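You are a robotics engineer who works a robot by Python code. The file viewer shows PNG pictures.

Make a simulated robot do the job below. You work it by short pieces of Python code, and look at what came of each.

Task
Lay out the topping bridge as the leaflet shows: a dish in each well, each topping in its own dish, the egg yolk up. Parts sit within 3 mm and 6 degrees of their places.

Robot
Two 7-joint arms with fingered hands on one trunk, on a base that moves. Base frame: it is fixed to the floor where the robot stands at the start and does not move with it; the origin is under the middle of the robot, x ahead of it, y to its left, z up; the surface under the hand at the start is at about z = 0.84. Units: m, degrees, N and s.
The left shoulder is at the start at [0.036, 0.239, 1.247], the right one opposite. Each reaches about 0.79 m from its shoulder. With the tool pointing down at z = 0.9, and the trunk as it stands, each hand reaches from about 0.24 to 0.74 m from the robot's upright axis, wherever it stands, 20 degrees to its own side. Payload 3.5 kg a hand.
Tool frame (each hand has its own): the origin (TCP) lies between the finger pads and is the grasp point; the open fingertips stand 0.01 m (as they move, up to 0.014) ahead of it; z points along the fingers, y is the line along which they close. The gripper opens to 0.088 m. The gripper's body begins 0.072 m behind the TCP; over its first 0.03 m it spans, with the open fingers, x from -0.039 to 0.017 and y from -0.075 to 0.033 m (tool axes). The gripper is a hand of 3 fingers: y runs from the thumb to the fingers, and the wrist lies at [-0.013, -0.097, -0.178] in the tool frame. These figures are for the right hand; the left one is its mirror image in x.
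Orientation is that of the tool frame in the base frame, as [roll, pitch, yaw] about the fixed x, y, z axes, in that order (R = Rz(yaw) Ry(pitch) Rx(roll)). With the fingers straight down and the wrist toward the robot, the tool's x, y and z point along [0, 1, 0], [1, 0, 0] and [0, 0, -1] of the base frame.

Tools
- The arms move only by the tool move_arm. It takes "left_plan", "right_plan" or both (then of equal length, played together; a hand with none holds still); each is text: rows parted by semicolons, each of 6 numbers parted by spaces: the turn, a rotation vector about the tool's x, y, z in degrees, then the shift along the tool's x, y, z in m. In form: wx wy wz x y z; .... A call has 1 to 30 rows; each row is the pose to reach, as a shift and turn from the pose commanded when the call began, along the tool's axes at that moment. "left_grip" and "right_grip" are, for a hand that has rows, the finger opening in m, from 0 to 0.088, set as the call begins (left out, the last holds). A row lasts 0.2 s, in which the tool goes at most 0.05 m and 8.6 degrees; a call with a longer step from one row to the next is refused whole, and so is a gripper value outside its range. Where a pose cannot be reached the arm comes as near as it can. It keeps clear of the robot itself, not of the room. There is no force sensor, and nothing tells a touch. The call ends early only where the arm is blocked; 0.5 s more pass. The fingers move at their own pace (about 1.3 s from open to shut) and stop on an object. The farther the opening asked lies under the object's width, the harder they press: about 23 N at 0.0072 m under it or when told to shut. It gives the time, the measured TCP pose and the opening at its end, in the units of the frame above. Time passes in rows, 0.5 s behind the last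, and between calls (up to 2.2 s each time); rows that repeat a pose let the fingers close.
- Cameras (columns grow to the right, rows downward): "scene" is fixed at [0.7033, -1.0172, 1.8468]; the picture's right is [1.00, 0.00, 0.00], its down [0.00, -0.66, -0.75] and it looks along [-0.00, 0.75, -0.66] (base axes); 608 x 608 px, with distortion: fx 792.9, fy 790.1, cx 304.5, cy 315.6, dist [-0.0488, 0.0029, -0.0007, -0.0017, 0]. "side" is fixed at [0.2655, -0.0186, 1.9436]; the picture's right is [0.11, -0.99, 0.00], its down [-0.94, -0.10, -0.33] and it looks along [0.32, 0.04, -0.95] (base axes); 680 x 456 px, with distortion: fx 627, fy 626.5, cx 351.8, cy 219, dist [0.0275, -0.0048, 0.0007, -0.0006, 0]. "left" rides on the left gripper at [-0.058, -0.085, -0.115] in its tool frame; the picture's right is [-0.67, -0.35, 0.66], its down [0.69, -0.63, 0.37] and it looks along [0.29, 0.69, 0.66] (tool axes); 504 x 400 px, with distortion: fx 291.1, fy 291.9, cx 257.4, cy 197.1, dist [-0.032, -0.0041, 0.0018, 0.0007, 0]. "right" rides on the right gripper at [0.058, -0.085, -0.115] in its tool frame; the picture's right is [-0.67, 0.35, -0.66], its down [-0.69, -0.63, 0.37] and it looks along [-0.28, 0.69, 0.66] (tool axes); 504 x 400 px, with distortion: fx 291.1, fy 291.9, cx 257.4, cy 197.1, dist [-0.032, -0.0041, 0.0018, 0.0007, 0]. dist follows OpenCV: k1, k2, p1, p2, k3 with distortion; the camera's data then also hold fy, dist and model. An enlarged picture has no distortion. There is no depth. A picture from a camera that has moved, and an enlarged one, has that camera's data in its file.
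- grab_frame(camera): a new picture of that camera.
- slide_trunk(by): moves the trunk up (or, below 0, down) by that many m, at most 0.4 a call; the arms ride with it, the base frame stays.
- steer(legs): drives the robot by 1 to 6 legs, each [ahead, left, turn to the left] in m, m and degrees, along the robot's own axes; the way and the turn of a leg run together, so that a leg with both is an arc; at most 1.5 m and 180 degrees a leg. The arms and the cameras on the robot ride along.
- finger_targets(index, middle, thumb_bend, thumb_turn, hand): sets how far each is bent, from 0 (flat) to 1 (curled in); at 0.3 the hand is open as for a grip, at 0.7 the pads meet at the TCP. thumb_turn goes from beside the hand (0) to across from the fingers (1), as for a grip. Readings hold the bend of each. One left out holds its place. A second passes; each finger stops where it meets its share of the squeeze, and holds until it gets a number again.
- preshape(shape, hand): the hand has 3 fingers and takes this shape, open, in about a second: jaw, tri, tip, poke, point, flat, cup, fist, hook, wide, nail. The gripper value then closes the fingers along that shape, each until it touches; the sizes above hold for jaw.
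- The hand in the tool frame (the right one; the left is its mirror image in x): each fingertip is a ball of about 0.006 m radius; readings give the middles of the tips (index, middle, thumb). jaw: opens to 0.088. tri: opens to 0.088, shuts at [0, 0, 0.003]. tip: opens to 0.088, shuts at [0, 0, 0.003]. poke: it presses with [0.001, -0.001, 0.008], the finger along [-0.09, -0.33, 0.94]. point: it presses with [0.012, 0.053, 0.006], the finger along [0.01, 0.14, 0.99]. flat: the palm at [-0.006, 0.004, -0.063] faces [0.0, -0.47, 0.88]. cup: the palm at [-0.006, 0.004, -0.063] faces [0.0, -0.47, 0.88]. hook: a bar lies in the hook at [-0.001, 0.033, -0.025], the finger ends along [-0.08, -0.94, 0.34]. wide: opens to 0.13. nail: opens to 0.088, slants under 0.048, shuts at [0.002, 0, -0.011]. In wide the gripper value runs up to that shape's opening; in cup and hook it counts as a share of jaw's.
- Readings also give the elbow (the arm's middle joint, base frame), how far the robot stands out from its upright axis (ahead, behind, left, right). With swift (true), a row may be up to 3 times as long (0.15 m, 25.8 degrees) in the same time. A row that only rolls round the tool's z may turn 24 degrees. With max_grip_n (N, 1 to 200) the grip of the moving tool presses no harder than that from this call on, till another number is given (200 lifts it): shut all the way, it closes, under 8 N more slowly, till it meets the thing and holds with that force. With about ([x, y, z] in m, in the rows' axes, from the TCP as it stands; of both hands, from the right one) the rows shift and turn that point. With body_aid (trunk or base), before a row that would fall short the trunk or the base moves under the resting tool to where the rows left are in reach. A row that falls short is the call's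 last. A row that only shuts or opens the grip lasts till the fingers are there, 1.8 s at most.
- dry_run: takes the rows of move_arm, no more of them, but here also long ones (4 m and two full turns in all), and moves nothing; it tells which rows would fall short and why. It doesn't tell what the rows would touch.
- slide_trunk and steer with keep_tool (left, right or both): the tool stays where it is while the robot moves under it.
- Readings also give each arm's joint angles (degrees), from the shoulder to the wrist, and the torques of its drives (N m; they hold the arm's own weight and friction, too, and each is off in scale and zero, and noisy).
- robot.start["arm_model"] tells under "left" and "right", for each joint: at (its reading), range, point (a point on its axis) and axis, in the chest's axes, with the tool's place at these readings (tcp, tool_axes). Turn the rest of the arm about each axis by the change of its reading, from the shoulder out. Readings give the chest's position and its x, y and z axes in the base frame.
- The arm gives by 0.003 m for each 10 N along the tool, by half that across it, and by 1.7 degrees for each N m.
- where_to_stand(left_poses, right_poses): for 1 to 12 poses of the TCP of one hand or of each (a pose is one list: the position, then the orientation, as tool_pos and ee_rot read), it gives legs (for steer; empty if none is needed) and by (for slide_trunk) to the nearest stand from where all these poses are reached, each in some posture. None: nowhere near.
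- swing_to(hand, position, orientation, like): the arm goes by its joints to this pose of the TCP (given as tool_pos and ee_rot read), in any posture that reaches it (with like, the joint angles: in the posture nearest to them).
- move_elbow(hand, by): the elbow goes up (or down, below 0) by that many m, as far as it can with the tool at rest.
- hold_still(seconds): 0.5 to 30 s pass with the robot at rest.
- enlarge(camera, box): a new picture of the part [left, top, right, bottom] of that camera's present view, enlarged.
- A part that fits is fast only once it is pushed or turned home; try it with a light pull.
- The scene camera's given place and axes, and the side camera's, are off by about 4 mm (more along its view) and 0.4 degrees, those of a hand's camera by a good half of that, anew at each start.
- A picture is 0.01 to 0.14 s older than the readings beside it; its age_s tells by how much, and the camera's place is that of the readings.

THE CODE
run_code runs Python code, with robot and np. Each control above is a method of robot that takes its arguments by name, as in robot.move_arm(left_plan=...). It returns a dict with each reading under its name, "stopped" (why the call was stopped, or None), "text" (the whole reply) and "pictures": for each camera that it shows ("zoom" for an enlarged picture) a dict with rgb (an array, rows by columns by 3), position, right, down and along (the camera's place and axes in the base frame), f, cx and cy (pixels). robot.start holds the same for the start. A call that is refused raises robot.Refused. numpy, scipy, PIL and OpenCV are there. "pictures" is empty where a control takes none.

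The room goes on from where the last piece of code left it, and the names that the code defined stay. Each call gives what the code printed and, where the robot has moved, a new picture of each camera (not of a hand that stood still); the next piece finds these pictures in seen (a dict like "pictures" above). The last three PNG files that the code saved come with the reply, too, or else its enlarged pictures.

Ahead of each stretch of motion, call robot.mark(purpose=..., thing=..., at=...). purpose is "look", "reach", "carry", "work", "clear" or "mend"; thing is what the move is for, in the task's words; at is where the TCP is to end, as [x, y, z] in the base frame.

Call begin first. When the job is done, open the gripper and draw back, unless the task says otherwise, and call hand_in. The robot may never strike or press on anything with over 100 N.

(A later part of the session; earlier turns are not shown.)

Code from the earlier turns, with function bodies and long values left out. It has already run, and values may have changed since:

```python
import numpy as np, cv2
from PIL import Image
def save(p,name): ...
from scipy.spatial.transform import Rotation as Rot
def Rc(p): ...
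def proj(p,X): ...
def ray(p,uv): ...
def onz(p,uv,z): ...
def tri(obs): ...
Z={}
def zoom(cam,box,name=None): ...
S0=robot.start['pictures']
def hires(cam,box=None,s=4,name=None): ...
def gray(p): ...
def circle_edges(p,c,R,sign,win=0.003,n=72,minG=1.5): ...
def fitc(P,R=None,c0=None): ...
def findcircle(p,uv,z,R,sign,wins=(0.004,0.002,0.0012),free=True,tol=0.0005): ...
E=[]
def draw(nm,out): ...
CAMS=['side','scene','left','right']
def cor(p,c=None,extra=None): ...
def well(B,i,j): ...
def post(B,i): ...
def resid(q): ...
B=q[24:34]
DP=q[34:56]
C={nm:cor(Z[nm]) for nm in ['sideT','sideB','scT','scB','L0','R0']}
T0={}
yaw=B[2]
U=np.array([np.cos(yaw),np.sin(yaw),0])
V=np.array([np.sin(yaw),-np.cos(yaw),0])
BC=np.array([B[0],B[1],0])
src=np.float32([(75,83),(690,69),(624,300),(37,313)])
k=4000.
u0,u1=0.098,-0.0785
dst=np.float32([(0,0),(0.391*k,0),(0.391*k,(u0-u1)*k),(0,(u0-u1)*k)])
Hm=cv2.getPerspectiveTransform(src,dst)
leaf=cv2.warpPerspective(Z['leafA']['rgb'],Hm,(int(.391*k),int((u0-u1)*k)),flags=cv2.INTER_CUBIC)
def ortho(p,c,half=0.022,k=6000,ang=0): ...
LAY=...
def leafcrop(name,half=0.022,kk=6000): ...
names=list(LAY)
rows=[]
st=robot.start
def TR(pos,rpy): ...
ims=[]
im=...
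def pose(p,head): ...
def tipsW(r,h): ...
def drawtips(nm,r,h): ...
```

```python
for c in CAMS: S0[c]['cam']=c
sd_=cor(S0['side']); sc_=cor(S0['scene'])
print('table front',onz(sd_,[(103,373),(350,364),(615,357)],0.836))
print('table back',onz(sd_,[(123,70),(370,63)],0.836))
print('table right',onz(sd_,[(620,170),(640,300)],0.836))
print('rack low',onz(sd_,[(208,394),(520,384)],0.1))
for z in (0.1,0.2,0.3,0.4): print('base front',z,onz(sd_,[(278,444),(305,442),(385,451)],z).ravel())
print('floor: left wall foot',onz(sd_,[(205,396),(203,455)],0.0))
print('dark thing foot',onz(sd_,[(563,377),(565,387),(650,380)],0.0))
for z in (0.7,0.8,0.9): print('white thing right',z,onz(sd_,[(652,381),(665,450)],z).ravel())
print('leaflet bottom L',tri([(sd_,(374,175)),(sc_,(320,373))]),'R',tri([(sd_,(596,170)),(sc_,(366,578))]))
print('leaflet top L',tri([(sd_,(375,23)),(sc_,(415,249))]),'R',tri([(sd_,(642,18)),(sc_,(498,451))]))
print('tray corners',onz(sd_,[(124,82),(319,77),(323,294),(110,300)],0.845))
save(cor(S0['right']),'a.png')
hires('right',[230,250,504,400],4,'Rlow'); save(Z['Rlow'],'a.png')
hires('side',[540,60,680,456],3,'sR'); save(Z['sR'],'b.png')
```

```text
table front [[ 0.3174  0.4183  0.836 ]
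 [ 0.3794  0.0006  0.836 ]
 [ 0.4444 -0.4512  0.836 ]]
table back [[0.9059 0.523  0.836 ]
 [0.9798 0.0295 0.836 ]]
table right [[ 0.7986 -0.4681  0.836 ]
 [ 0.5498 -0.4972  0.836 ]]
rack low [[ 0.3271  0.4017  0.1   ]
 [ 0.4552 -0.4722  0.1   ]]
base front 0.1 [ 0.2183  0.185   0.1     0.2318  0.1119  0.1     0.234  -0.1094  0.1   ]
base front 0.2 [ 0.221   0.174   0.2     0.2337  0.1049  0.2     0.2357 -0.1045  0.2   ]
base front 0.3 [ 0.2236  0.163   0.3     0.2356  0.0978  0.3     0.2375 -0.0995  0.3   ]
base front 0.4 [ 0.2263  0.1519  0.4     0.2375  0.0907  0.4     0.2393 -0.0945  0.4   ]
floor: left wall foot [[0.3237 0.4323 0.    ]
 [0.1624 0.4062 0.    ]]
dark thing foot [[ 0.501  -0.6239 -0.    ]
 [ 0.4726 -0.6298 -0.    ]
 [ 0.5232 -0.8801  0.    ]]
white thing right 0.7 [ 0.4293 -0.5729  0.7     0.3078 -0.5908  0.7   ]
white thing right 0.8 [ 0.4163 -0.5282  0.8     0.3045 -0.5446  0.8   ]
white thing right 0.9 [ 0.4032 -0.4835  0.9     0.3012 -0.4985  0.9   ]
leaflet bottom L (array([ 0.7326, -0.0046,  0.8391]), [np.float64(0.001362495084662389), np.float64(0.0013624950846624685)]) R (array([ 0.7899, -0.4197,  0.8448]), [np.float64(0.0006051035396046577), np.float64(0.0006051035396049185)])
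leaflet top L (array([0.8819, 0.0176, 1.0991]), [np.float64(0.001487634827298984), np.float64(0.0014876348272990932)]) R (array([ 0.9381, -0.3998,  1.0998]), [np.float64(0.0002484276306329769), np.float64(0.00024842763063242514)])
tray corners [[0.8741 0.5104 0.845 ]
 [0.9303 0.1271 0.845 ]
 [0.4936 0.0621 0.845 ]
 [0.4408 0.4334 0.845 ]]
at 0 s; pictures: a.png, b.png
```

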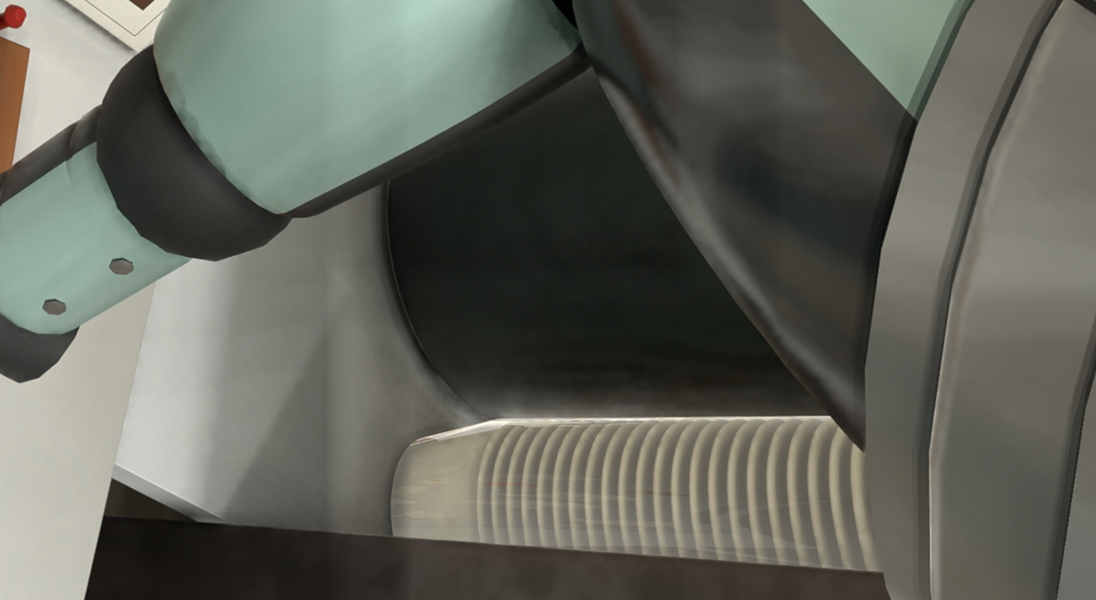

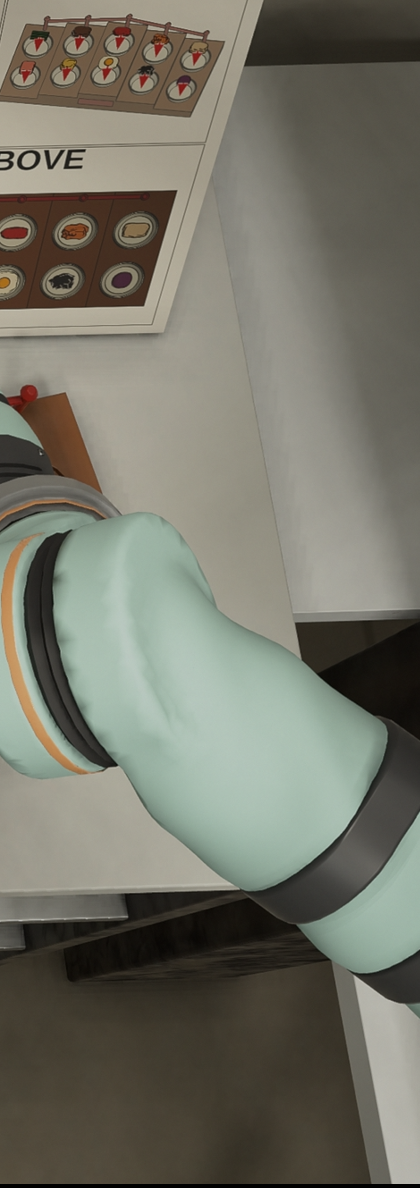

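```python
AM={h:{k:np.array(v,float) for k,v in robot.start['arm_model'][h].items()} for h in ('left','right')}
def rotax(a,t):
    a=a/np.linalg.norm(a); K=np.array([[0,-a[2],a[1]],[a[2],0,-a[0]],[-a[1],a[0],0]]); return np.eye(3)+np.sin(t)*K+(1-np.cos(t))*K@K
def fk(h,q):
    m=AM[h]; R=np.eye(3); t=np.zeros(3); pts=[];axs=[]
    for i in range(7):
        pts.append(R@m['point'][i]+t); axs.append(R@m['axis'][i])
        Ri=rotax(m['axis'][i],np.radians(q[i]-m['at'][i])); ti=m['point'][i]-Ri@m['point'][i]
        t=R@ti+t; R=R@Ri
    return R@m['tcp']+t,R@m['tool_axes'].T,np.array(pts),np.array(axs)
def Rtool(head,tx=0,ty=0):
    return Rot.from_euler('xyz',[180,0,90+head],degrees=True).as_matrix()@Rot.from_rotvec(np.radians([tx,ty,0])).as_matrix()
def chest(r): return np.array(r['chest position']),np.array(r['chest axes']).T
def ik(h,P,R,ch,q0,it=60,null=None):
    cp,cR=ch; Pt=cR.T@(np.asarray(P)-cp); Rt=cR.T@R; q=np.array(q0,float); lo,hi=AM[h]['range'].T
    for _ in range(it):
        p,r,pts,axs=fk(h,q); e=np.r_[Pt-p,0.2*Rot.from_matrix(Rt@r.T).as_rotvec()]
        if np.linalg.norm(e)<1e-5: break
        J=np.vstack([np.cross(axs,p-pts).T,0.2*axs.T])
        dq=J.T@np.linalg.solve(J@J.T+1e-4*np.eye(6),e); dq*=min(1,0.4/np.abs(dq).max())
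        q=np.clip(q+np.degrees(dq),lo+2,hi-2)
    return q,np.linalg.norm(e)
ch0=chest(st)
for h in ('left','right'):
    p,r,pts,axs=fk(h,st[h+'_joint angles']); print(ch0[0]+ch0[1]@p, st[h+'_tool_pos'], ch0[0]+ch0[1]@pts[3]); print(ch0[0]+pts@ch0[1].T)
    print([round(np.degrees(np.arccos(axs[i]@axs[i+1]))) for i in range(6)])
q=np.array(st['left_joint angles'],float)
for e in (2,10,20,30,40,50,60,90):
    q[3]=e; p,r,pts,axs=fk('left',q); print(e,np.linalg.norm(pts[5]-pts[1]))
def rows_txt(rows): return '; '.join(' '.join('%.5f'%v for v in r) for r in rows)
def relrow(P0,R0,P,R): return np.r_[np.degrees(Rot.from_matrix(R0.T@R).as_rotvec()),R0.T@(np.asarray(P)-P0)]
P0,R0=TR(st['left_tool_pos'],st['left_ee_rot'])
for tgt in ([0.566,0.188,0.86],[0.72,0.28,0.86],[0.78,0.28,0.86],[0.86,0.25,0.86]):
    print(robot.dry_run(left_plan=rows_txt([relrow(P0,R0,tgt,Rtool(0))]))['text'])
```

```text
[0.4665 0.3058 1.0964] [0.4702, 0.3063, 1.0939] [0.2163 0.3553 1.0339]
[[0.0247 0.1728 1.2446]
 [0.0361 0.2392 1.2473]
 [0.083  0.2738 1.1784]
 [0.2163 0.3553 1.0339]
 [0.2822 0.3503 1.1035]
 [0.3695 0.3183 1.2742]
 [0.4027 0.3183 1.2303]]
[90, 90, 90, 90, 60, 60]
[ 0.5219 -0.1964  1.1859] [0.5251, -0.1954, 1.1822] [ 0.2573 -0.4399  1.33  ]
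[[ 0.0247 -0.1732  1.2446]
 [ 0.0455 -0.2346  1.2628]
 [ 0.1027 -0.302   1.2815]
 [ 0.2573 -0.4399  1.33  ]
 [ 0.3271 -0.3761  1.3456]
 [ 0.425  -0.2091  1.3637]
 [ 0.4581 -0.2091  1.3197]]
[90, 90, 90, 90, 60, 60]
2 0.5879364790518244
10 0.5898171110895905
20 0.5881299115845029
30 0.5819696626038453
40 0.571383343317511
50 0.556451696793426
60 0.5372886317354614
90 0.45602827607789137
every row is in reach
left fingertips at the last pose, as now bent (base frame): [[0.613, 0.183, 0.86], [0.614, 0.197, 0.859], [0.514, 0.187, 0.861]]
left hand would fall short: row 1 (row 1: the arm is stretched; short by 0.031 m and 0.0 degrees; the last pose is in reach with the trunk moved by -0.15 m; with body_aid the robot looks for a place from which the rows are in reach)
left fingertips at the last pose, as now bent (base frame): [[0.767, 0.275, 0.86], [0.768, 0.289, 0.858], [0.668, 0.28, 0.86]]
left hand would fall short: row 1 (row 1: the arm is stretched; short by 0.091 m and 0.0 degrees; the last pose is in reach with the trunk moved by -0.25 m; with body_aid the robot looks for a place from which the rows are in reach)
left fingertips at the last pose, as now bent (base frame): [[0.827, 0.275, 0.86], [0.828, 0.289, 0.859], [0.728, 0.28, 0.86]]
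left hand would fall short: row 1 (row 1: the arm is stretched; short by 0.168 m and 0.0 degrees; no clear posture reaches the last pose from here; it does with the base 0.1 m ahead and 0.0 to the left and the trunk moved by -0.3; with body_aid the robot looks for a place from which the rows are in reach)
left fingertips at the last pose, as now bent (base frame): [[0.907, 0.245, 0.86], [0.908, 0.259, 0.859], [0.808, 0.25, 0.861]]
at 0 s; pictures: scene, side
```

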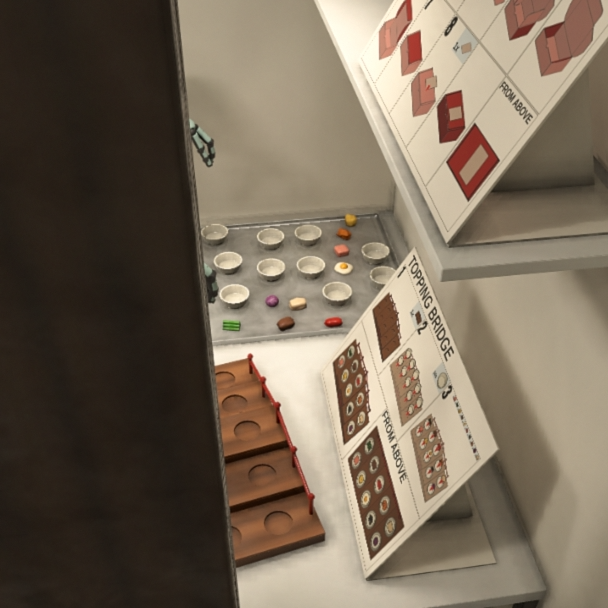

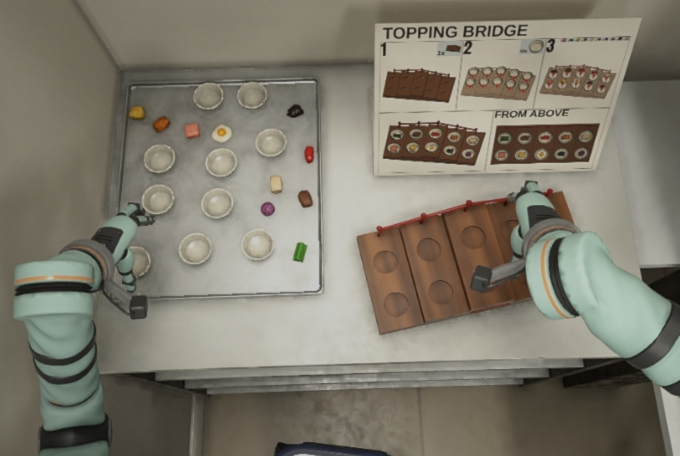

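```python
import re
for x in np.arange(0.685,0.85,0.01):
    t=robot.dry_run(left_plan=rows_txt([relrow(P0,R0,[x,0.227,0.86],Rtool(0))]))['text'].split('\n')[0]
    print(round(x,3),t[45:200])
```

```text
0.685 
0.695 
0.705  arm is stretched; short by 0.013 m and 0.0 degrees; the last pose is in reach with the trunk moved by -0.1 m; with body_aid the robot looks for a place fr
0.715  arm is stretched; short by 0.024 m and 0.0 degrees; the last pose is in reach with the trunk moved by -0.15 m; with body_aid the robot looks for a place f
0.725  arm is stretched; short by 0.035 m and 0.0 degrees; the last pose is in reach with the trunk moved by -0.15 m; with body_aid the robot looks for a place f
0.735  arm is stretched; short by 0.045 m and 0.0 degrees; the last pose is in reach with the trunk moved by -0.15 m; with body_aid the robot looks for a place f
0.745  arm is stretched; short by 0.054 m and 0.0 degrees; the last pose is in reach with the trunk moved by -0.2 m; with body_aid the robot looks for a place fr
0.755  arm is stretched; short by 0.065 m and 0.0 degrees; the last pose is in reach with the trunk moved by -0.2 m; with body_aid the robot looks for a place fr
0.765  arm is stretched; short by 0.074 m and 0.0 degrees; the last pose is in reach with the trunk moved by -0.2 m; with body_aid the robot looks for a place fr
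0.775  arm is stretched; short by 0.085 m and 0.0 degrees; the last pose is in reach with the trunk moved by -0.25 m; with body_aid the robot looks for a place f
0.785  arm is stretched; short by 0.094 m and 0.0 degrees; the last pose is in reach with the trunk moved by -0.25 m; with body_aid the robot looks for a place f
0.795  arm is stretched; short by 0.104 m and 0.0 degrees; the last pose is in reach with the trunk moved by -0.3 m; with body_aid the robot looks for a place fr
0.805  arm is stretched; short by 0.114 m and 0.0 degrees; the last pose is in reach with the trunk moved by -0.3 m; with body_aid the robot looks for a place fr
0.815  arm is stretched; short by 0.124 m and 0.0 degrees; the last pose is in reach with the trunk moved by -0.25 m; with body_aid the robot looks for a place f
0.825  arm is stretched; short by 0.134 m and 0.0 degrees; the last pose is in reach with the trunk moved by -0.25 m; with body_aid the robot looks for a place f
0.835  arm is stretched; short by 0.143 m and 0.0 degrees; the last pose is in reach with the trunk moved by -0.3 m; with body_aid the robot looks for a place fr
0.845  arm is stretched; short by 0.155 m and 0.0 degrees; the last pose is in reach with the trunk moved by -0.3 m; with body_aid the robot looks for a place fr
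at 0 s; pictures: scene, side
```

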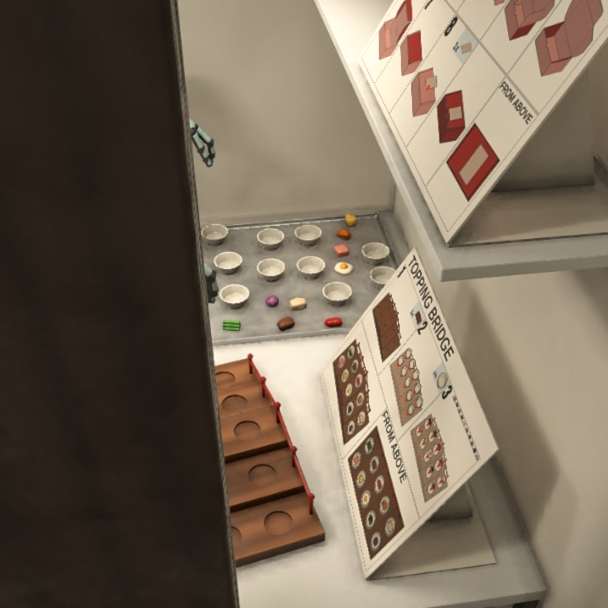

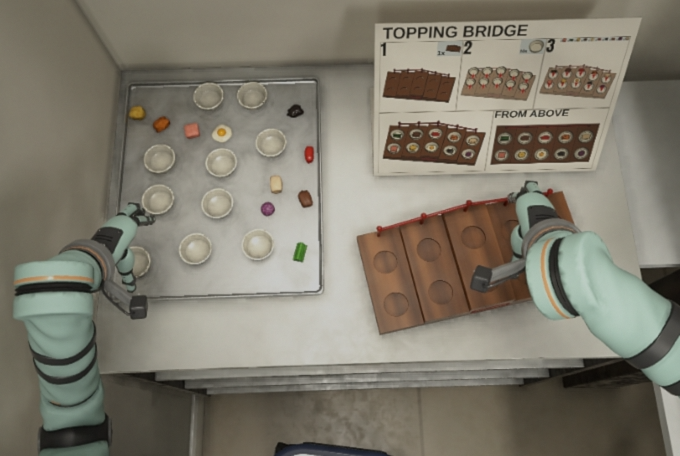

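```python
TY=np.radians(8.3); A_=np.array([np.cos(TY),np.sin(TY),0]); B_=np.array([-np.sin(TY),np.cos(TY),0])
DISH=np.c_[DP[:20].reshape(-1,2),np.full(10,DP[20])]
def chest_for(x,y,th,d):
    pit=np.radians(3+50*(-d)); Rz=rotax(np.array([0,0,1.]),np.radians(th)); R=Rz@rotax(np.array([0,1.,0]),pit)
    return np.array([x,y,0])+Rz@np.array([-0.012+0.38*(-d),0,1.2454+d]),R
def ikE(h,P,R,ch,q0,Edes,it=80,w=0.02):
    cp,cR=ch; Pt=cR.T@(np.asarray(P)-cp); Rt=cR.T@R; Et=cR.T@(np.asarray(Edes)-cp); q=np.array(q0,float); lo,hi=AM[h]['range'].T
    for n in range(it):
        p,r,pts,axs=fk(h,q); e=np.r_[Pt-p,0.2*Rot.from_matrix(Rt@r.T).as_rotvec()]
        J=np.vstack([np.cross(axs,p-pts).T,0.2*axs.T]); Je=np.zeros((3,7)); Je[:,:3]=np.cross(axs[:3],pts[3]-pts[:3]).T
        ww=w if n<it-15 else 0
        Jf=np.vstack([J,ww*Je]); ef=np.r_[e,ww*(Et-pts[3])]
        dq=np.linalg.solve(Jf.T@Jf+2e-5*np.eye(7),Jf.T@ef); dq*=min(1,0.3/max(np.abs(dq).max(),1e-9))
        q=np.clip(q+np.degrees(dq),lo+2,hi-2)
    return q,np.linalg.norm(e),cp+cR@pts[3]
def wristof(P,R,h='left'): return np.asarray(P)+R@np.array([0.013 if h=='left' else -0.013,-0.097,-0.178])
PICK={'green':[84,-96],'red':[95],'brown':[117,-63],'tofu':[100,-80],'orange':[45],'ham':[20],'yellow':[20],'egg':[20],'black':[25],'purple':[20]}
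def needs():
    L=[]
    for i,d in enumerate(DISH): L.append(('D%d'%i,d-[0,0,.008],None))
    for n,(i,j) in LAY.items():
        for hd in PICK[n]: L.append((n+' pick',T0[n],hd))
        L.append((n+' put',well(B,i,j)+[0,0,0.01],19.5))
    return L
def evalstand(x,y,th,d,verbose=False):
    ch=chest_for(x,y,th,d); S=ch[0]+ch[1]@AM['left']['point'][1]; out=[]
    for n,P,hd in needs():
        if hd is None: hd=np.degrees(np.arctan2(*(P-S)[[1,0]]))
        dist=np.linalg.norm(wristof(P,Rtool(hd))-S); out.append((n,round(hd),round(dist,3)))
    if verbose: print('S',S,S@A_,S@B_); print(out)
    return max(o[2] for o in out),min(o[2] for o in out)
for th,a,b,d in ((-57,0.065,0.0,-0.05),(-50,0.06,-0.02,-0.08),(-42,0.055,-0.05,-0.1),(-35,0.055,-0.08,-0.12)):
    p=a*A_+b*B_; print(th,p,d,evalstand(p[0],p[1],th,d,True))
```

```text
S [0.2952 0.0935 1.1952] 0.30556342890758065 0.04988705483294064
[('D0', 23, np.float64(0.534)), ('D1', 15, np.float64(0.518)), ('D2', 12, np.float64(0.418)), ('D3', 24, np.float64(0.398)), ('D4', 36, np.float64(0.448)), ('D5', 41, np.float64(0.382)), ('D6', 28, np.float64(0.33)), ('D7', 39, np.float64(0.277)), ('D8', 19, np.float64(0.249)), ('D9', 55, np.float64(0.32)), ('green pick', 84, np.float64(0.309)), ('green pick', -96, np.float64(0.358)), ('green put', 20, np.float64(0.275)), ('brown pick', 117, np.float64(0.444)), ('brown pick', -63, np.float64(0.397)), ('brown put', 20, np.float64(0.329)), ('red pick', 95, np.float64(0.494)), ('red put', 20, np.float64(0.392)), ('orange pick', 45, np.float64(0.521)), ('orange put', 20, np.float64(0.469)), ('tofu pick', 100, np.float64(0.434)), ('tofu pick', -80, np.float64(0.463)), ('tofu put', 20, np.float64(0.548)), ('ham pick', 20, np.float64(0.49)), ('ham put', 20, np.float64(0.254)), ('yellow pick',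 20, np.float64(0.569)), ('yellow put', 20, np.float64(0.312)), ('egg pick', 20, np.float64(0.467)), ('egg put', 20, np.float64(0.378)), ('black pick', 25, np.float64(0.491)), ('black put', 20, np.float64(0.458)), ('purple pick', 20, np.float64(0.308)), ('purple put', 20, np.float64(0.538))]
-57 [0.0643 0.0094 0.    ] -0.05 (np.float64(0.569), np.float64(0.249))
S [0.2884 0.0918 1.1639] 0.2986692625935448 0.04915223653496097
[('D0', 23, np.float64(0.532)), ('D1', 15, np.float64(0.516)), ('D2', 12, np.float64(0.414)), ('D3', 24, np.float64(0.393)), ('D4', 36, np.float64(0.444)), ('D5', 40, np.float64(0.376)), ('D6', 28, np.float64(0.322)), ('D7', 39, np.float64(0.266)), ('D8', 19, np.float64(0.236)), ('D9', 54, np.float64(0.31)), ('green pick', 84, np.float64(0.298)), ('green pick', -96, np.float64(0.351)), ('green put', 20, np.float64(0.262)), ('brown pick', 117, np.float64(0.439)), ('brown pick', -63, np.float64(0.391)), ('brown put', 20, np.float64(0.321)), ('red pick', 95, np.float64(0.49)), ('red put', 20, np.float64(0.387)), ('orange pick', 45, np.float64(0.518)), ('orange put', 20, np.float64(0.464)), ('tofu pick', 100, np.float64(0.429)), ('tofu pick', -80, np.float64(0.459)), ('tofu put', 20, np.float64(0.542)), ('ham pick', 20, np.float64(0.486)), ('ham put', 20, np.float64(0.238)), ('yellow pick', 20, np.float64(0.567)), ('yellow put', 20, np.float64(0.301)), ('egg pick', 20, np.float64(0.463)), ('egg put', 20, np.float64(0.371)), ('black pick', 25, np.float64(0.487)), ('black put', 20, np.float64(0.451)), ('purple pick', 20, np.float64(0.299)), ('purple put', 20, np.float64(0.531))]
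-50 [ 0.0623 -0.0111  0.    ] -0.08 (np.float64(0.567), np.float64(0.236))
S [0.2769 0.0868 1.1431] 0.28655583954986474 0.0458737093550091
[('D0', 23, np.float64(0.54)), ('D1', 15, np.float64(0.523)), ('D2', 13, np.float64(0.42)), ('D3', 24, np.float64(0.399)), ('D4', 36, np.float64(0.451)), ('D5', 40, np.float64(0.381)), ('D6', 28, np.float64(0.326)), ('D7', 38, np.float64(0.267)), ('D8', 19, np.float64(0.236)), ('D9', 54, np.float64(0.313)), ('green pick', 84, np.float64(0.298)), ('green pick', -96, np.float64(0.355)), ('green put', 20, np.float64(0.259)), ('brown pick', 117, np.float64(0.443)), ('brown pick', -63, np.float64(0.396)), ('brown put', 20, np.float64(0.319)), ('red pick', 95, np.float64(0.495)), ('red put', 20, np.float64(0.386)), ('orange pick', 45, np.float64(0.525)), ('orange put', 20, np.float64(0.462)), ('tofu pick', 100, np.float64(0.434)), ('tofu pick', -80, np.float64(0.465)), ('tofu put', 20, np.float64(0.54)), ('ham pick', 20, np.float64(0.493)), ('ham put', 20, np.float64(0.23)), ('yellow pick', 20, np.float64(0.574)), ('yellow put', 20, np.float64(0.296)), ('egg pick', 20, np.float64(0.47)), ('egg put', 20, np.float64(0.368)), ('black pick', 25, np.float64(0.493)), ('black put', 20, np.float64(0.447)), ('purple pick', 20, np.float64(0.301)), ('purple put', 20, np.float64(0.527))]
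-42 [ 0.0616 -0.0415  0.    ] -0.1 (np.float64(0.574), np.float64(0.23))
S [0.2702 0.078  1.1222] 0.2786420208453202 0.03819925479957303
[('D0', 24, np.float64(0.545)), ('D1', 16, np.float64(0.528)), ('D2', 13, np.float64(0.423)), ('D3', 25, np.float64(0.403)), ('D4', 36, np.float64(0.456)), ('D5', 40, np.float64(0.386)), ('D6', 28, np.float64(0.329)), ('D7', 39, np.float64(0.27)), ('D8', 20, np.float64(0.236)), ('D9', 53, np.float64(0.317)), ('green pick', 84, np.float64(0.295)), ('green pick', -96, np.float64(0.357)), ('green put', 20, np.float64(0.252)), ('brown pick', 117, np.float64(0.444)), ('brown pick', -63, np.float64(0.4)), ('brown put', 20, np.float64(0.313)), ('red pick', 95, np.float64(0.496)), ('red put', 20, np.float64(0.381)), ('orange pick', 45, np.float64(0.531)), ('orange put', 20, np.float64(0.456)), ('tofu pick', 100, np.float64(0.435)), ('tofu pick', -80, np.float64(0.47)), ('tofu put', 20, np.float64(0.533)), ('ham pick', 20, np.float64(0.498)), ('ham put', 20, np.float64(0.219)), ('yellow pick', 20, np.float64(0.581)), ('yellow put', 20, np.float64(0.287)), ('egg pick', 20, np.float64(0.474)), ('egg put', 20, np.float64(0.36)), ('black pick', 25, np.float64(0.496)), ('black put', 20, np.float64(0.439)), ('purple pick', 20, np.float64(0.302)), ('purple put', 20, np.float64(0.518))]
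-35 [ 0.066  -0.0712  0.    ] -0.12 (np.float64(0.581), np.float64(0.219))
at 0 s; pictures: none, as the robot has not moved
```

```python
def elbow_at(S,W,phi):
    d=W-S; L=np.linalg.norm(d); n=d/L; a=(0.302**2-0.288**2+L*L)/(2*L); r=np.sqrt(max(0.302**2-a*a,1e-6))
    dn=np.array([0,0,-1.]); dn-=n*(dn@n); dn/=np.linalg.norm(dn); lf=np.cross(n,dn)
    return S+n*a+r*(np.cos(np.radians(phi))*dn+np.sin(np.radians(phi))*lf)   # phi 0 down, 90 left/out, 180 up
ch=chest_for(0.064,0.009,-57,-0.05); S=ch[0]+ch[1]@AM['left']['point'][1]
seeds=[[60,50,-30,90,90,-90,70],[60,50,-30,90,-90,90,-70],[60,50,-30,90,0,-60,0],[60,50,-30,90,0,60,0],[60,50,60,90,90,-90,70],[60,50,60,90,135,-90,140],[60,50,60,90,-90,90,-70]]
lo,hi=AM['left']['range'].T
for n,P,hd in needs():
    if n in('D1','D2','D3','D5','D6'): continue
    if hd is None: hd=20
    R=Rtool(hd); W=wristof(P,R); s=''
    for phi in (45,90,130):
        Ed=elbow_at(S,W,phi); sol=[]
        for sd0 in seeds:
            q,e,El=ikE('left',P,R,ch,sd0,Ed,it=45)
            if e<1e-3 and np.linalg.norm(El-Ed)<0.04 and not any(np.abs(q-x).max()<15 for x in sol): sol.append(q)
        s+='\n     phi%d E(a%.2f b%.2f z%.2f) '%(phi,Ed@A_,Ed@B_,Ed[2])+' | '.join(' '.join('%d'%v for v in q) for q in sol)
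    print(n,hd,s)
```

```text
D0 20 
     phi45 E(a0.51 b0.20 z1.03) -10 50 55 60 48 -71 39 | -17 56 44 60 -159 65 -170
     phi90 E(a0.52 b0.24 z1.11) -28 68 26 59 69 -52 55 | -28 67 26 59 -137 52 -152
     phi130 E(a0.55 b0.22 z1.19) -35 87 -5 58 89 -28 61 | -35 84 0 58 -110 32 -135
D4 20 
     phi45 E(a0.38 b0.26 z0.99) -26 28 71 90 56 -81 34
     phi90 E(a0.39 b0.33 z1.11) -53 45 45 89 62 -54 55 | -53 45 45 89 -145 54 -152
     phi130 E(a0.45 b0.31 z1.22) 
D7 20 
     phi45 E(a0.21 b0.21 z0.96) -31 -5 68 133 52 -92 43
     phi90 E(a0.23 b0.33 z1.11) -63 18 39 132 42 -68 76
     phi130 E(a0.34 b0.35 z1.24) 
D8 20 
     phi45 E(a0.24 b0.23 z0.96) -32 3 43 140 38 -102 72
     phi90 E(a0.34 b0.34 z1.10) -55 39 25 139 40 -92 112
     phi130 E(a0.46 b0.30 z1.24) 
D9 20 
     phi45 E(a0.21 b0.21 z0.96) -31 -6 87 121 67 -89 21
     phi90 E(a0.19 b0.31 z1.11) -64 4 54 120 60 -57 40
     phi130 E(a0.27 b0.35 z1.25) 
green pick 84 
     phi45 E(a0.42 b0.19 z0.95) 
     phi90 E(a0.54 b0.22 z1.10) 
     phi130 E(a0.59 b0.13 z1.24) 25 99 -65 127 -140 101 -25
green pick -96 
     phi45 E(a0.35 b0.23 z0.96) -23 21 50 115 115 -120 -26 | -24 21 50 115 -145 119 72
     phi90 E(a0.41 b0.32 z1.10) -48 50 31 114 116 -67 -46 | -48 50 31 114 -100 67 96
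     phi130 E(a0.50 b0.28 z1.24) 
green put 19.5 
     phi45 E(a0.46 b0.15 z0.96) 
     phi90 E(a0.59 b0.12 z1.11) 
     phi130 E(a0.60 b0.01 z1.25) 
brown pick 117 
     phi45 E(a0.50 b0.13 z0.98) 
     phi90 E(a0.57 b0.17 z1.11) -1 76 -10 91 -162 142 -58 | 0 81 -18 91 128 -132 -132
     phi130 E(a0.60 b0.11 z1.22) 32 95 -67 93 -116 103 -32 | 42 96 -78 93 128 -100 -149
brown pick -63 
     phi45 E(a0.40 b0.22 z0.97) -19 28 50 105 94 -95 -13 | -22 31 47 105 -140 91 112
     phi90 E(a0.45 b0.30 z1.11) -43 56 30 104 100 -50 -18
     phi130 E(a0.52 b0.26 z1.23) -63 84 20 103 135 -14 -51
brown put 19.5 
     phi45 E(a0.50 b0.06 z0.97) 
     phi90 E(a0.60 b0.04 z1.12) 
     phi130 E(a0.58 b-0.04 z1.27) 95 73 -123 123 -151 94 -52
red pick 95 
     phi45 E(a0.53 b0.10 z1.00) 
     phi90 E(a0.58 b0.14 z1.11) 11 78 -24 76 -162 126 -77
     phi130 E(a0.60 b0.09 z1.21) 40 90 -72 77 -127 101 -58
red put 19.5 
     phi45 E(a0.51 b-0.01 z0.99) 
     phi90 E(a0.59 b-0.02 z1.14) 
     phi130 E(a0.57 b-0.08 z1.27) 98 65 -119 108 -140 92 -61
orange pick 45 
     phi45 E(a0.47 b0.23 z1.02) -17 44 62 66 39 -80 63
     phi90 E(a0.48 b0.28 z1.11) -38 60 34 65 60 -64 83 | -38 60 35 65 -154 64 -131
     phi130 E(a0.52 b0.26 z1.19) -51 81 8 64 76 -41 95 | -51 81 9 64 -125 41 -106
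orange put 19.5 
     phi45 E(a0.50 b-0.08 z1.01) 41 33 -23 86 66 -147 153
     phi90 E(a0.57 b-0.09 z1.13) 63 54 -66 87 88 -122 164
     phi130 E(a0.54 b-0.13 z1.24) 93 53 -115 87 97 -89 163 | 93 53 -114 87 -135 89 -69
tofu pick 100 
     phi45 E(a0.48 b0.16 z0.98) 
     phi90 E(a0.55 b0.21 z1.11) -16 79 -1 93 -162 129 -68
     phi130 E(a0.59 b0.15 z1.23) 3 98 -41 95 -126 98 -46 | 15 100 -56 95 -122 94 -44
tofu pick -80 
     phi45 E(a0.44 b0.22 z0.99) -17 36 56 87 111 -110 -32 | -18 37 55 87 -137 108 76
     phi90 E(a0.47 b0.29 z1.11) -41 59 32 86 128 -68 -51 | -41 59 32 86 -88 67 91
     phi130 E(a0.52 b0.26 z1.22) -56 81 17 85 162 -44 -80 | -58 84 15 84 -31 42 71
tofu put 19.5 
     phi45 E(a0.47 b-0.15 z1.04) 55 25 -27 56 48 -122 135
     phi90 E(a0.51 b-0.16 z1.12) 69 38 -68 57 79 -109 147 | 73 40 -77 57 -162 105 -97
     phi130 E(a0.50 b-0.18 z1.19) 87 39 -108 57 100 -88 147 | 86 39 -107 57 -131 88 -84
ham pick 20 
     phi45 E(a0.44 b0.23 z1.00) -19 38 62 78 50 -77 40
     phi90 E(a0.46 b0.29 z1.11) -43 57 36 77 62 -54 61 | -42 57 36 77 -146 54 -147
     phi130 E(a0.51 b0.27 z1.21) -59 80 15 76 65 -27 82 | -59 80 16 76 -129 28 -112
ham put 19.5 
     phi45 E(a0.48 b0.11 z0.96) 
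     phi90 E(a0.59 b0.03 z1.11) 
     phi130 E(a0.57 b-0.08 z1.25) 93 62 -129 139 -160 104 -30
yellow pick 20 
     phi45 E(a0.50 b0.23 z1.06) -19 53 68 43 60 -61 12
     phi90 E(a0.50 b0.26 z1.11) -34 62 38 42 86 -45 18
     phi130 E(a0.52 b0.25 z1.16) -41 73 12 41 113 -31 14
yellow put 19.5 
     phi45 E(a0.50 b0.03 z0.96) 
     phi90 E(a0.59 b-0.02 z1.12) 
     phi130 E(a0.55 b-0.10 z1.27) 99 59 -124 127 -146 99 -40
egg pick 20 
     phi45 E(a0.44 b0.22 z0.99) -17 36 56 85 47 -81 50
     phi90 E(a0.47 b0.29 z1.11) -40 59 32 84 57 -60 74 | -40 59 32 84 -154 60 -137
     phi130 E(a0.52 b0.26 z1.21) -56 85 13 83 57 -35 98 | -56 84 13 83 -140 35 -100
egg put 19.5 
     phi45 E(a0.50 b-0.04 z0.98) 
     phi90 E(a0.58 b-0.07 z1.14) 
     phi130 E(a0.54 b-0.13 z1.27) 101 54 -119 112 -137 97 -51
black pick 25 
     phi45 E(a0.51 b0.15 z1.00) 0 46 35 77 40 -89 75
     phi90 E(a0.55 b0.20 z1.11) -12 72 6 76 59 -72 97 | -12 73 5 76 -159 72 -122
     phi130 E(a0.59 b0.16 z1.21) 1 95 -39 77 70 -49 110 | 4 96 -43 77 -134 48 -94 | 18 98 -62 78 -131 44 -89
black put 19.5 
     phi45 E(a0.48 b-0.10 z1.00) 
     phi90 E(a0.54 b-0.12 z1.13) 
     phi130 E(a0.51 b-0.17 z1.24) 97 45 -115 90 -133 94 -62
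purple pick 20 
     phi45 E(a0.33 b0.23 z0.95) -26 17 43 126 41 -102 76
     phi90 E(a0.41 b0.32 z1.10) -48 50 25 125 46 -87 111
     phi130 E(a0.51 b0.27 z1.24) 
purple put 19.5 
     phi45 E(a0.45 b-0.16 z1.04) 55 20 -32 61 56 -134 151
     phi90 E(a0.49 b-0.18 z1.12) 72 33 -72 62 86 -118 161 | 76 34 -82 62 -162 112 -91
     phi130 E(a0.47 b-0.20 z1.19) 91 33 -111 62 105 -93 158 | 90 33 -110 62 -130 93 -77
at 0 s; pictures: none, as the robot has not moved
```

```python
def enum(ch,L,phis,h='left'):
    S=ch[0]+ch[1]@AM[h]['point'][1]; print('S',S,round(S@A_,3),round(S@B_,3))
    seeds=[[20,20,10,100,60,-100,70],[0,20,60,100,60,-90,20],[30,10,-10,90,30,-120,120],[20,20,10,100,-140,100,-120],[20,20,10,100,120,-100,-30],[20,20,10,100,-140,100,80]]
    for n,P,hd in L:
        if hd is None: hd=round(np.degrees(np.arctan2(*(P-S)[[1,0]])))
        R=Rtool(hd); W=wristof(P,R); s=''
        for phi in phis:
            Ed=elbow_at(S,W,phi); sol=[]
            for sd0 in seeds:
                q,e,El=ikE(h,P,R,ch,sd0,Ed,it=40)
                if e<1e-3 and np.linalg.norm(El-Ed)<0.04 and not any(np.abs(q-x).max()<25 for x in sol): sol.append(q)
            s+='\n     phi%d E(a%.2f b%.2f z%.2f) '%(phi,Ed@A_,Ed@B_,Ed[2])+' | '.join(' '.join('%d'%v for v in q) for q in sol)
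        print(n,hd,round(np.linalg.norm(W-S),3),s)
L=[x for x in needs() if x[0] not in ('D1','D2','D3','D4','D5','D6','egg pick','ham pick','purple pick')]
enum(chest_for(0.068,0.012,-60,-0.02),L,(-15,15,45))
```

```text
S [0.2972 0.0938 1.2264] 0.308 0.05
D0 23 0.542 
     phi-15 E(a0.53 b0.08 z1.02) 15 41 95 58 11 -72 10
     phi15 E(a0.51 b0.14 z1.02) 1 42 75 57 28 -72 26
     phi45 E(a0.51 b0.19 z1.05) -12 48 56 57 43 -67 41 | -19 53 44 57 -162 62 -165
D7 39 0.295 
     phi-15 E(a0.31 b-0.03 z0.93) 22 -7 118 131 27 -97 12
     phi15 E(a0.24 b0.08 z0.93) -5 -14 90 132 32 -97 40
     phi45 E(a0.21 b0.20 z0.98) -32 -8 61 131 35 -94 67
D8 19 0.269 
     phi-15 E(a0.25 b-0.04 z0.94) 19 -20 100 137 28 -95 10
     phi15 E(a0.22 b0.10 z0.94) -11 -17 67 137 30 -95 38
     phi45 E(a0.23 b0.22 z0.99) -34 -1 42 136 31 -93 67
D9 55 0.336 
     phi-15 E(a0.37 b0.02 z0.93) 17 4 130 122 26 -98 13
     phi15 E(a0.27 b0.10 z0.93) -4 -8 107 123 34 -97 40
     phi45 E(a0.21 b0.20 z0.98) -31 -9 78 123 38 -93 65
green pick 84 0.326 
     phi-15 E(a0.27 b-0.00 z0.93) 9 -13 53 123 0 -138 124
     phi15 E(a0.33 b0.11 z0.93) 
     phi45 E(a0.41 b0.19 z0.98) 
green pick -96 0.372 
     phi-15 E(a0.37 b0.00 z0.93) 
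     phi15 E(a0.34 b0.12 z0.93) -6 5 70 113 124 -159 -13
     phi45 E(a0.35 b0.23 z0.98) -25 17 50 112 110 -116 -33 | -25 17 50 112 -147 116 68
green put 19.5 0.292 
     phi-15 E(a0.24 b0.03 z0.93) 0 -16 24 130 -4 -111 75
     phi15 E(a0.34 b0.11 z0.93) -7 9 7 129 26 -136 113
     phi45 E(a0.46 b0.15 z0.99) -7 36 -7 129 59 -150 154
brown pick 117 0.455 
     phi-15 E(a0.42 b-0.04 z0.96) 28 9 68 90 14 -162 168
     phi15 E(a0.45 b0.06 z0.96) 
     phi45 E(a0.50 b0.13 z1.00) 
brown pick -63 0.409 
     phi-15 E(a0.40 b0.01 z0.94) 18 9 91 103 81 -144 -22
     phi15 E(a0.38 b0.12 z0.94) -2 13 69 103 87 -119 -18
     phi45 E(a0.39 b0.22 z0.99) -21 25 50 102 90 -91 -18 | -21 25 50 102 -144 91 107
brown put 19.5 0.342 
     phi-15 E(a0.28 b-0.03 z0.94) 13 -11 22 119 -4 -119 84
     phi15 E(a0.39 b0.04 z0.94) 7 13 4 118 34 -147 125
     phi45 E(a0.49 b0.07 z0.99) 
red pick 95 0.503 
     phi-15 E(a0.47 b-0.04 z0.99) 28 21 63 73 -1 -131 134
     phi15 E(a0.49 b0.04 z0.99) 16 30 43 73 38 -152 163
     phi45 E(a0.53 b0.10 z1.02) 7 45 21 72 79 -159 -168
red put 19.5 0.401 
     phi-15 E(a0.31 b-0.08 z0.96) 26 -7 22 104 -5 -123 90
     phi15 E(a0.41 b-0.03 z0.96) 21 14 2 104 36 -149 129
     phi45 E(a0.51 b-0.00 z1.01) 24 38 -17 104 78 -162 167
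orange pick 45 0.531 
     phi-15 E(a0.51 b0.10 z1.01) 11 38 103 63 2 -73 25
     phi15 E(a0.48 b0.16 z1.01) -3 37 83 63 19 -77 44
     phi45 E(a0.47 b0.22 z1.04) -19 41 63 63 35 -75 61
orange put 19.5 0.478 
     phi-15 E(a0.34 b-0.13 z0.99) 37 -4 24 82 -9 -114 96
     phi15 E(a0.42 b-0.09 z0.99) 33 14 0 82 25 -133 123
     phi45 E(a0.50 b-0.07 z1.03) 36 32 -22 82 58 -139 148
tofu pick 100 0.445 
     phi-15 E(a0.42 b-0.02 z0.96) 22 11 69 93 0 -137 130
     phi15 E(a0.44 b0.08 z0.96) 10 18 55 92 38 -162 163
     phi45 E(a0.48 b0.16 z1.00) 
tofu pick -80 0.473 
     phi-15 E(a0.47 b0.05 z0.97) 13 23 92 85 101 -162 -23
     phi15 E(a0.44 b0.14 z0.97) -1 25 76 84 101 -135 -31 | -9 28 67 84 -162 123 60
     phi45 E(a0.43 b0.22 z1.01) -19 33 56 84 107 -106 -38 | -19 33 56 84 -140 106 73
tofu put 19.5 0.556 
     phi-15 E(a0.38 b-0.18 z1.04) 51 3 23 51 -12 -103 105
     phi15 E(a0.42 b-0.16 z1.04) 49 13 0 51 13 -112 118
     phi45 E(a0.47 b-0.15 z1.07) 51 24 -23 51 39 -115 131
ham put 19.5 0.273 
     phi-15 E(a0.23 b0.08 z0.94) -10 -12 1 133 -4 -124 97
     phi15 E(a0.35 b0.12 z0.94) -8 13 -11 134 41 -160 147
     phi45 E(a0.48 b0.12 z0.99) 
yellow pick 20 0.578 
     phi-15 E(a0.53 b0.17 z1.07) -3 51 105 37 28 -64 -7
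     phi15 E(a0.52 b0.20 z1.07) -11 50 89 38 42 -62 0 | -15 50 80 37 -162 59 151
     phi45 E(a0.51 b0.23 z1.09) -19 51 71 37 56 -56 6 | -17 51 76 37 -158 58 154
yellow put 19.5 0.326 
     phi-15 E(a0.26 b-0.00 z0.93) 6 -12 4 122 -2 -131 101
     phi15 E(a0.38 b0.04 z0.93) 6 5 -6 122 36 -162 141
     phi45 E(a0.49 b0.04 z0.99) 
egg put 19.5 0.388 
     phi-15 E(a0.28 b-0.07 z0.95) 22 -12 9 108 -2 -133 105
     phi15 E(a0.39 b-0.04 z0.95) 21 4 -3 108 36 -162 141
     phi45 E(a0.49 b-0.03 z1.00) 
black pick 25 0.5 
     phi-15 E(a0.48 b-0.00 z0.98) 24 24 77 74 1 -79 33
     phi15 E(a0.49 b0.08 z0.98) 9 31 56 74 19 -85 54
     phi45 E(a0.51 b0.15 z1.02) -3 44 36 73 35 -83 74
black put 19.5 0.467 
     phi-15 E(a0.31 b-0.12 z0.98) 34 -9 14 86 -7 -124 108
     phi15 E(a0.40 b-0.10 z0.98) 33 8 -7 86 33 -146 140
     phi45 E(a0.48 b-0.09 z1.02) 38 26 -28 86 71 -157 170
purple put 19.5 0.547 
     phi-15 E(a0.34 b-0.18 z1.03) 49 -4 18 56 -11 -111 114
     phi15 E(a0.39 b-0.17 z1.03) 48 7 -4 56 18 -122 130
     phi45 E(a0.44 b-0.16 z1.06) 51 18 -28 56 46 -126 145
at 0 s; pictures: none, as the robot has not moved
```

```python
hires('side',[260,400,420,456],6,'base'); save(Z['base'],'a.png')
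p=cor(Z['base'])
print(robot.start['text'])
hires('side',[560,330,680,456],5,'wt'); save(Z['wt'],'b.png')
```

```text
time_s: 0.0
left_tool_pos: [0.4702, 0.3063, 1.0939]
left_ee_rot: [-179.9, -0.1, 89.9]
left_width: 0.0878
left_shape: jaw
left_bend: [0.3, 0.3, 0.3, 0.97]
left_fingertips: [[-0.0057, 0.0491, 0.0023], [0.0082, 0.0512, 0.003], [-0.0003, -0.05, 0.0023]]
left_joint angles: [34.3, 25.7, 12.3, 120.0, 91.4, -155.2, 76.7]
left_joint torques: [9.38, 5.63, 1.19, 3.19, 0.08, -0.04, 0.14]
left_elbow: [0.2173, 0.3556, 1.0319]
right_tool_pos: [0.5251, -0.1954, 1.1822]
right_ee_rot: [-180.0, 0.0, 89.9]
right_width: 0.0874
right_shape: jaw
right_bend: [0.3, 0.3, 0.3, 0.97]
right_fingertips: [[0.004, 0.0495, 0.0017], [-0.009, 0.0501, 0.0029], [-0.0003, -0.0506, 0.0008]]
right_joint angles: [90.7, 68.7, -67.8, 107.6, -135.1, 91.6, -145.2]
right_joint torques: [12.04, 3.63, 6.21, -1.4, -0.33, -0.22, 0.07]
right_elbow: [0.2597, -0.4414, 1.3302]
trunk travel left (down, up): [-0.32, 0.134]
robot x, y, heading: [-0.0018, 0.0019, 0.0]
stands out: [0.589, 0.23, 0.419, 0.505]
chest position: [-0.0121, -0.0002, 1.2454]
chest axes: [[0.9986, 0.0, -0.0521], [0.0, 1.0, 0.0], [0.0521, 0.0, 0.9986]]
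at 0 s; pictures: a.png, b.png
```

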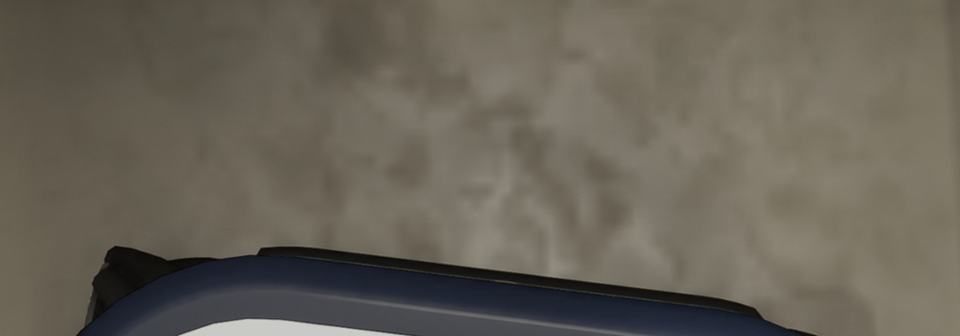

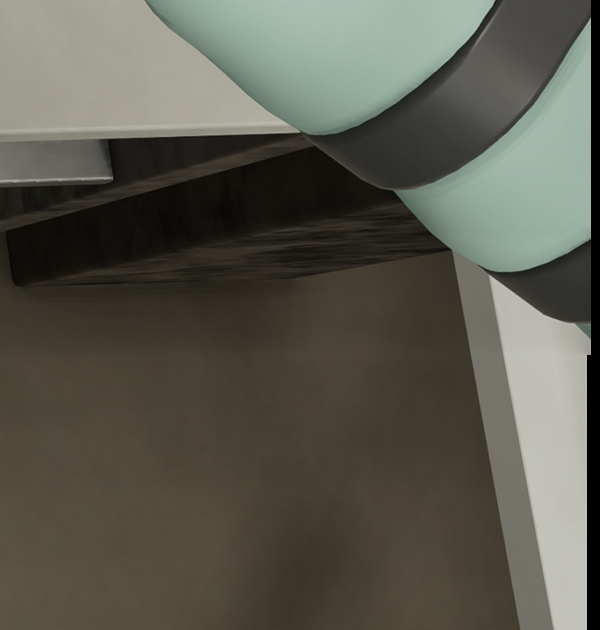

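```python
from scipy.spatial.transform import Slerp
from scipy.interpolate import PchipInterpolator, CubicSpline
CMD={h:TR(st[h+'_tool_pos'],st[h+'_ee_rot']) for h in ('left','right')}
LOG=[]; last=st
def brief(r,h='left'):
    print('t',r['time_s'],'stopped',r['stopped'],'pos',np.array(r[h+'_tool_pos']),'rot',r[h+'_ee_rot'],'w',r[h+'_width'])
    E_=np.array(r[h+'_elbow']); print('  q',r[h+'_joint angles'],'elbow a%.3f b%.3f z%.3f'%(E_@A_,E_@B_,E_[2]),'chest',r['chest position'])
    P,R=TR(r[h+'_tool_pos'],r[h+'_ee_rot']); print('  err mm',(P-CMD[h][0])*1000,'deg',np.degrees(Rot.from_matrix(R@CMD[h][1].T).as_rotvec()),'tips',r[h+'_fingertips'])
def send(h,poses,grip=None,dry=False,**kw):
    global last
    P0,R0=CMD[h]; rows=[relrow(P0,R0,P,R) for P,R in poses]
    a={h+'_plan':rows_txt(rows)}
    if dry: return robot.dry_run(**a)['text']
    if grip is not None: a[h+'_grip']=float(grip)
    r=robot.move_arm(**a,**kw); CMD[h]=(np.array(poses[-1][0],float),poses[-1][1]); last=r
    LOG.append((h,poses,{k:v for k,v in r.items() if k!='pictures'}))
    for c,p in r['pictures'].items(): p['cam']=c
    brief(r,h)
    if r['stopped']: print(r['text'])
    return r
def smooth(n):
    t=np.arange(1,n+1)/n; return 0.5*(1-np.cos(np.pi*t))
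def line(h,P,R=None,n=None,v=0.04):
    P0,R0=CMD[h]; R=R0 if R is None else R; P=np.asarray(P,float); rv=Rot.from_matrix(R0.T@R).as_rotvec()
    if n is None: n=max(2,int(np.ceil(1.57*max(np.linalg.norm(P-P0)/v,np.degrees(np.linalg.norm(rv))/8))))
    return [(P0+(P-P0)*s,R0@Rot.from_rotvec(rv*s).as_matrix()) for s in smooth(n)]
tgt=np.array([0.39,-0.21,1.12]); ps=line('right',tgt)
print(send('right',ps,dry=True))
q=np.array(st['right_joint angles'])
for P,R in ps: q,e=ik('right',P,R,ch0,q)
print(q,ch0[0]+ch0[1]@fk('right',q)[2][3])
robot.mark(purpose='clear',thing='idle right hand, before the base turns',at=tgt.tolist())
r=send('right',ps); print(r['text'])
```

```text
every row is in reach
right fingertips at the last pose, as now bent (base frame): [[0.438, -0.206, 1.12], [0.439, -0.22, 1.119], [0.339, -0.211, 1.121]]
[  80.9      83.189   -67.0413  140.8993 -143.4785   92.2201 -125.7502] [ 0.1949 -0.4917  1.3188]
t 2.3 stopped None pos [ 0.3898 -0.21    1.1221] rot [-180.0, 0.0, 89.9] w 0.0875
  q [81.7, 83.9, -67.0, 141.4, -142.5, 92.3, -125.9] elbow a0.118 b-0.516 z1.321 chest [-0.0124, 0.0, 1.245]
  err mm [-0.2  0.   2.1] deg [0. 0. 0.] tips [[0.004, 0.0495, 0.0017], [-0.009, 0.0501, 0.0029], [-0.0003, -0.0506, 0.0008]]
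time_s: 2.3
left_tool_pos: [0.4706, 0.3061, 1.0943]
left_ee_rot: [-179.8, -0.1, 89.9]
left_width: 0.0878
left_shape: jaw
left_bend: [0.3, 0.3, 0.3, 0.97]
left_fingertips: [[-0.0057, 0.0491, 0.0023], [0.0082, 0.0512, 0.003], [-0.0003, -0.05, 0.0023]]
left_joint angles: [34.4, 25.7, 12.3, 119.7, 91.3, -155.2, 76.7]
left_joint torques: [9.45, 5.61, 1.41, 3.08, 0.1, -0.04, 0.11]
left_elbow: [0.2186, 0.3582, 1.0353]
right_tool_pos: [0.3898, -0.21, 1.1221]
right_ee_rot: [-180.0, 0.0, 89.9]
right_width: 0.0875
right_shape: jaw
right_bend: [0.3, 0.3, 0.3, 0.97]
right_fingertips: [[0.004, 0.0495, 0.0017], [-0.009, 0.0501, 0.0029], [-0.0003, -0.0506, 0.0008]]
right_joint angles: [81.7, 83.9, -67.0, 141.4, -142.5, 92.3, -125.9]
right_joint torques: [8.65, 3.84, 5.28, -1.27, -0.31, -0.18, 0.03]
right_elbow: [0.1912, -0.4933, 1.3211]
right joints allow a turn about the tool's z of: [330.0, -40.0]
trunk travel left (down, up): [-0.32, 0.134]
robot x, y, heading: [-0.0018, 0.0019, 0.0]
stands out: [0.534, 0.23, 0.419, 0.558]
chest position: [-0.0124, 0.0, 1.245]
chest axes: [[0.9987, 0.0, -0.0517], [0.0, 1.0, 0.0002], [0.0517, -0.0002, 0.9987]]
at 2 s; pictures: scene, right, side
```

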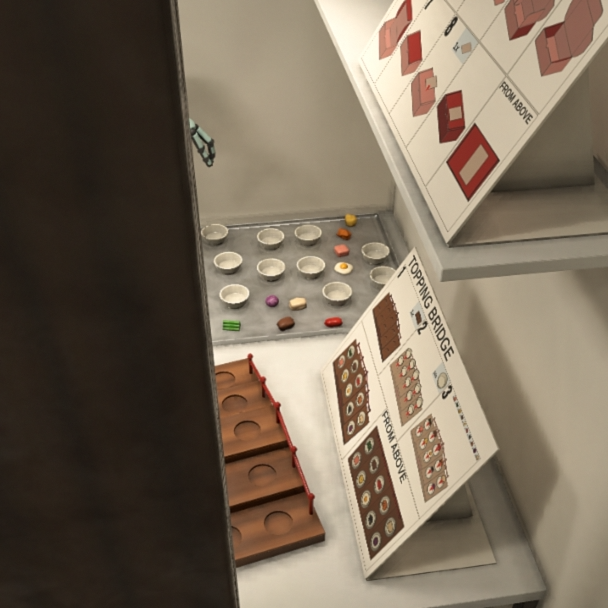

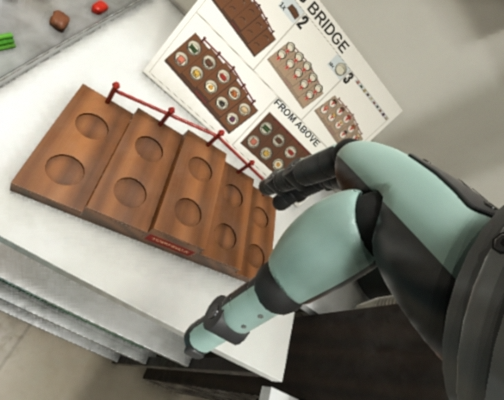

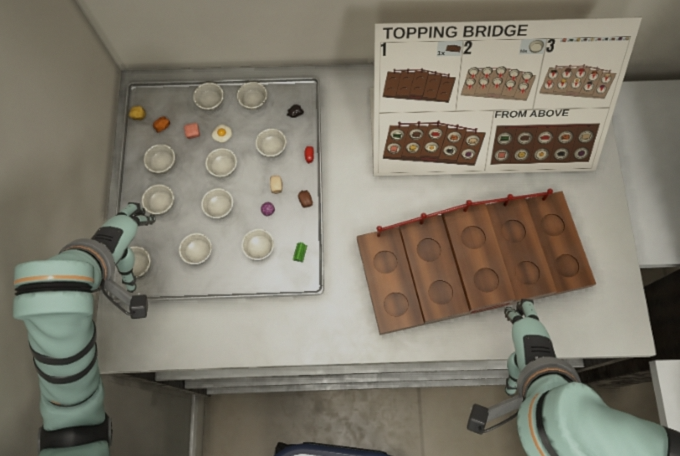

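```python
print('white corner',tri([(cor(r['pictures']['right']),(261,387)),(sd_,(651,361))]))
hires('right',[0,70,300,300],4,'R1'); hires('side',[345,175,605,345],5,'sideB1')
def addwells(nm,keys=None,minn=40,wins=(0.003,0.0015,0.001)):
    p=cor(Z[nm])
    for i in range(5):
        for j in range(2):
            if keys is not None and (i,j) not in keys: continue
            c=well(B,i,j)
            if (c-p['position'])@p['along']<0.03: continue
            r_=findcircle(p,proj(p,c)[0],c[2],B[7],1,wins=wins,free=False,tol=0.0004)
            if r_ is None or len(r_[2])<minn: continue
            print(nm,(i,j),(r_[0]-c)[:2]*1000,len(r_[2])); E.append((nm,('w',i,j),r_[2]))
addwells('R1'); addwells('sideB1')
draw('R1','a.png')
```

```text
Traceback (most recent call last):
  File "code22", line 2, in <module>
    print('white corner',tri([(cor(r['pictures']['right']),(261,387)),(sd_,(651,361))]))
                                   ~~~~~~~~~~~~~^^^^^^^^^
KeyError: 'right'
at 2 s; pictures: none, as the robot has not moved
```

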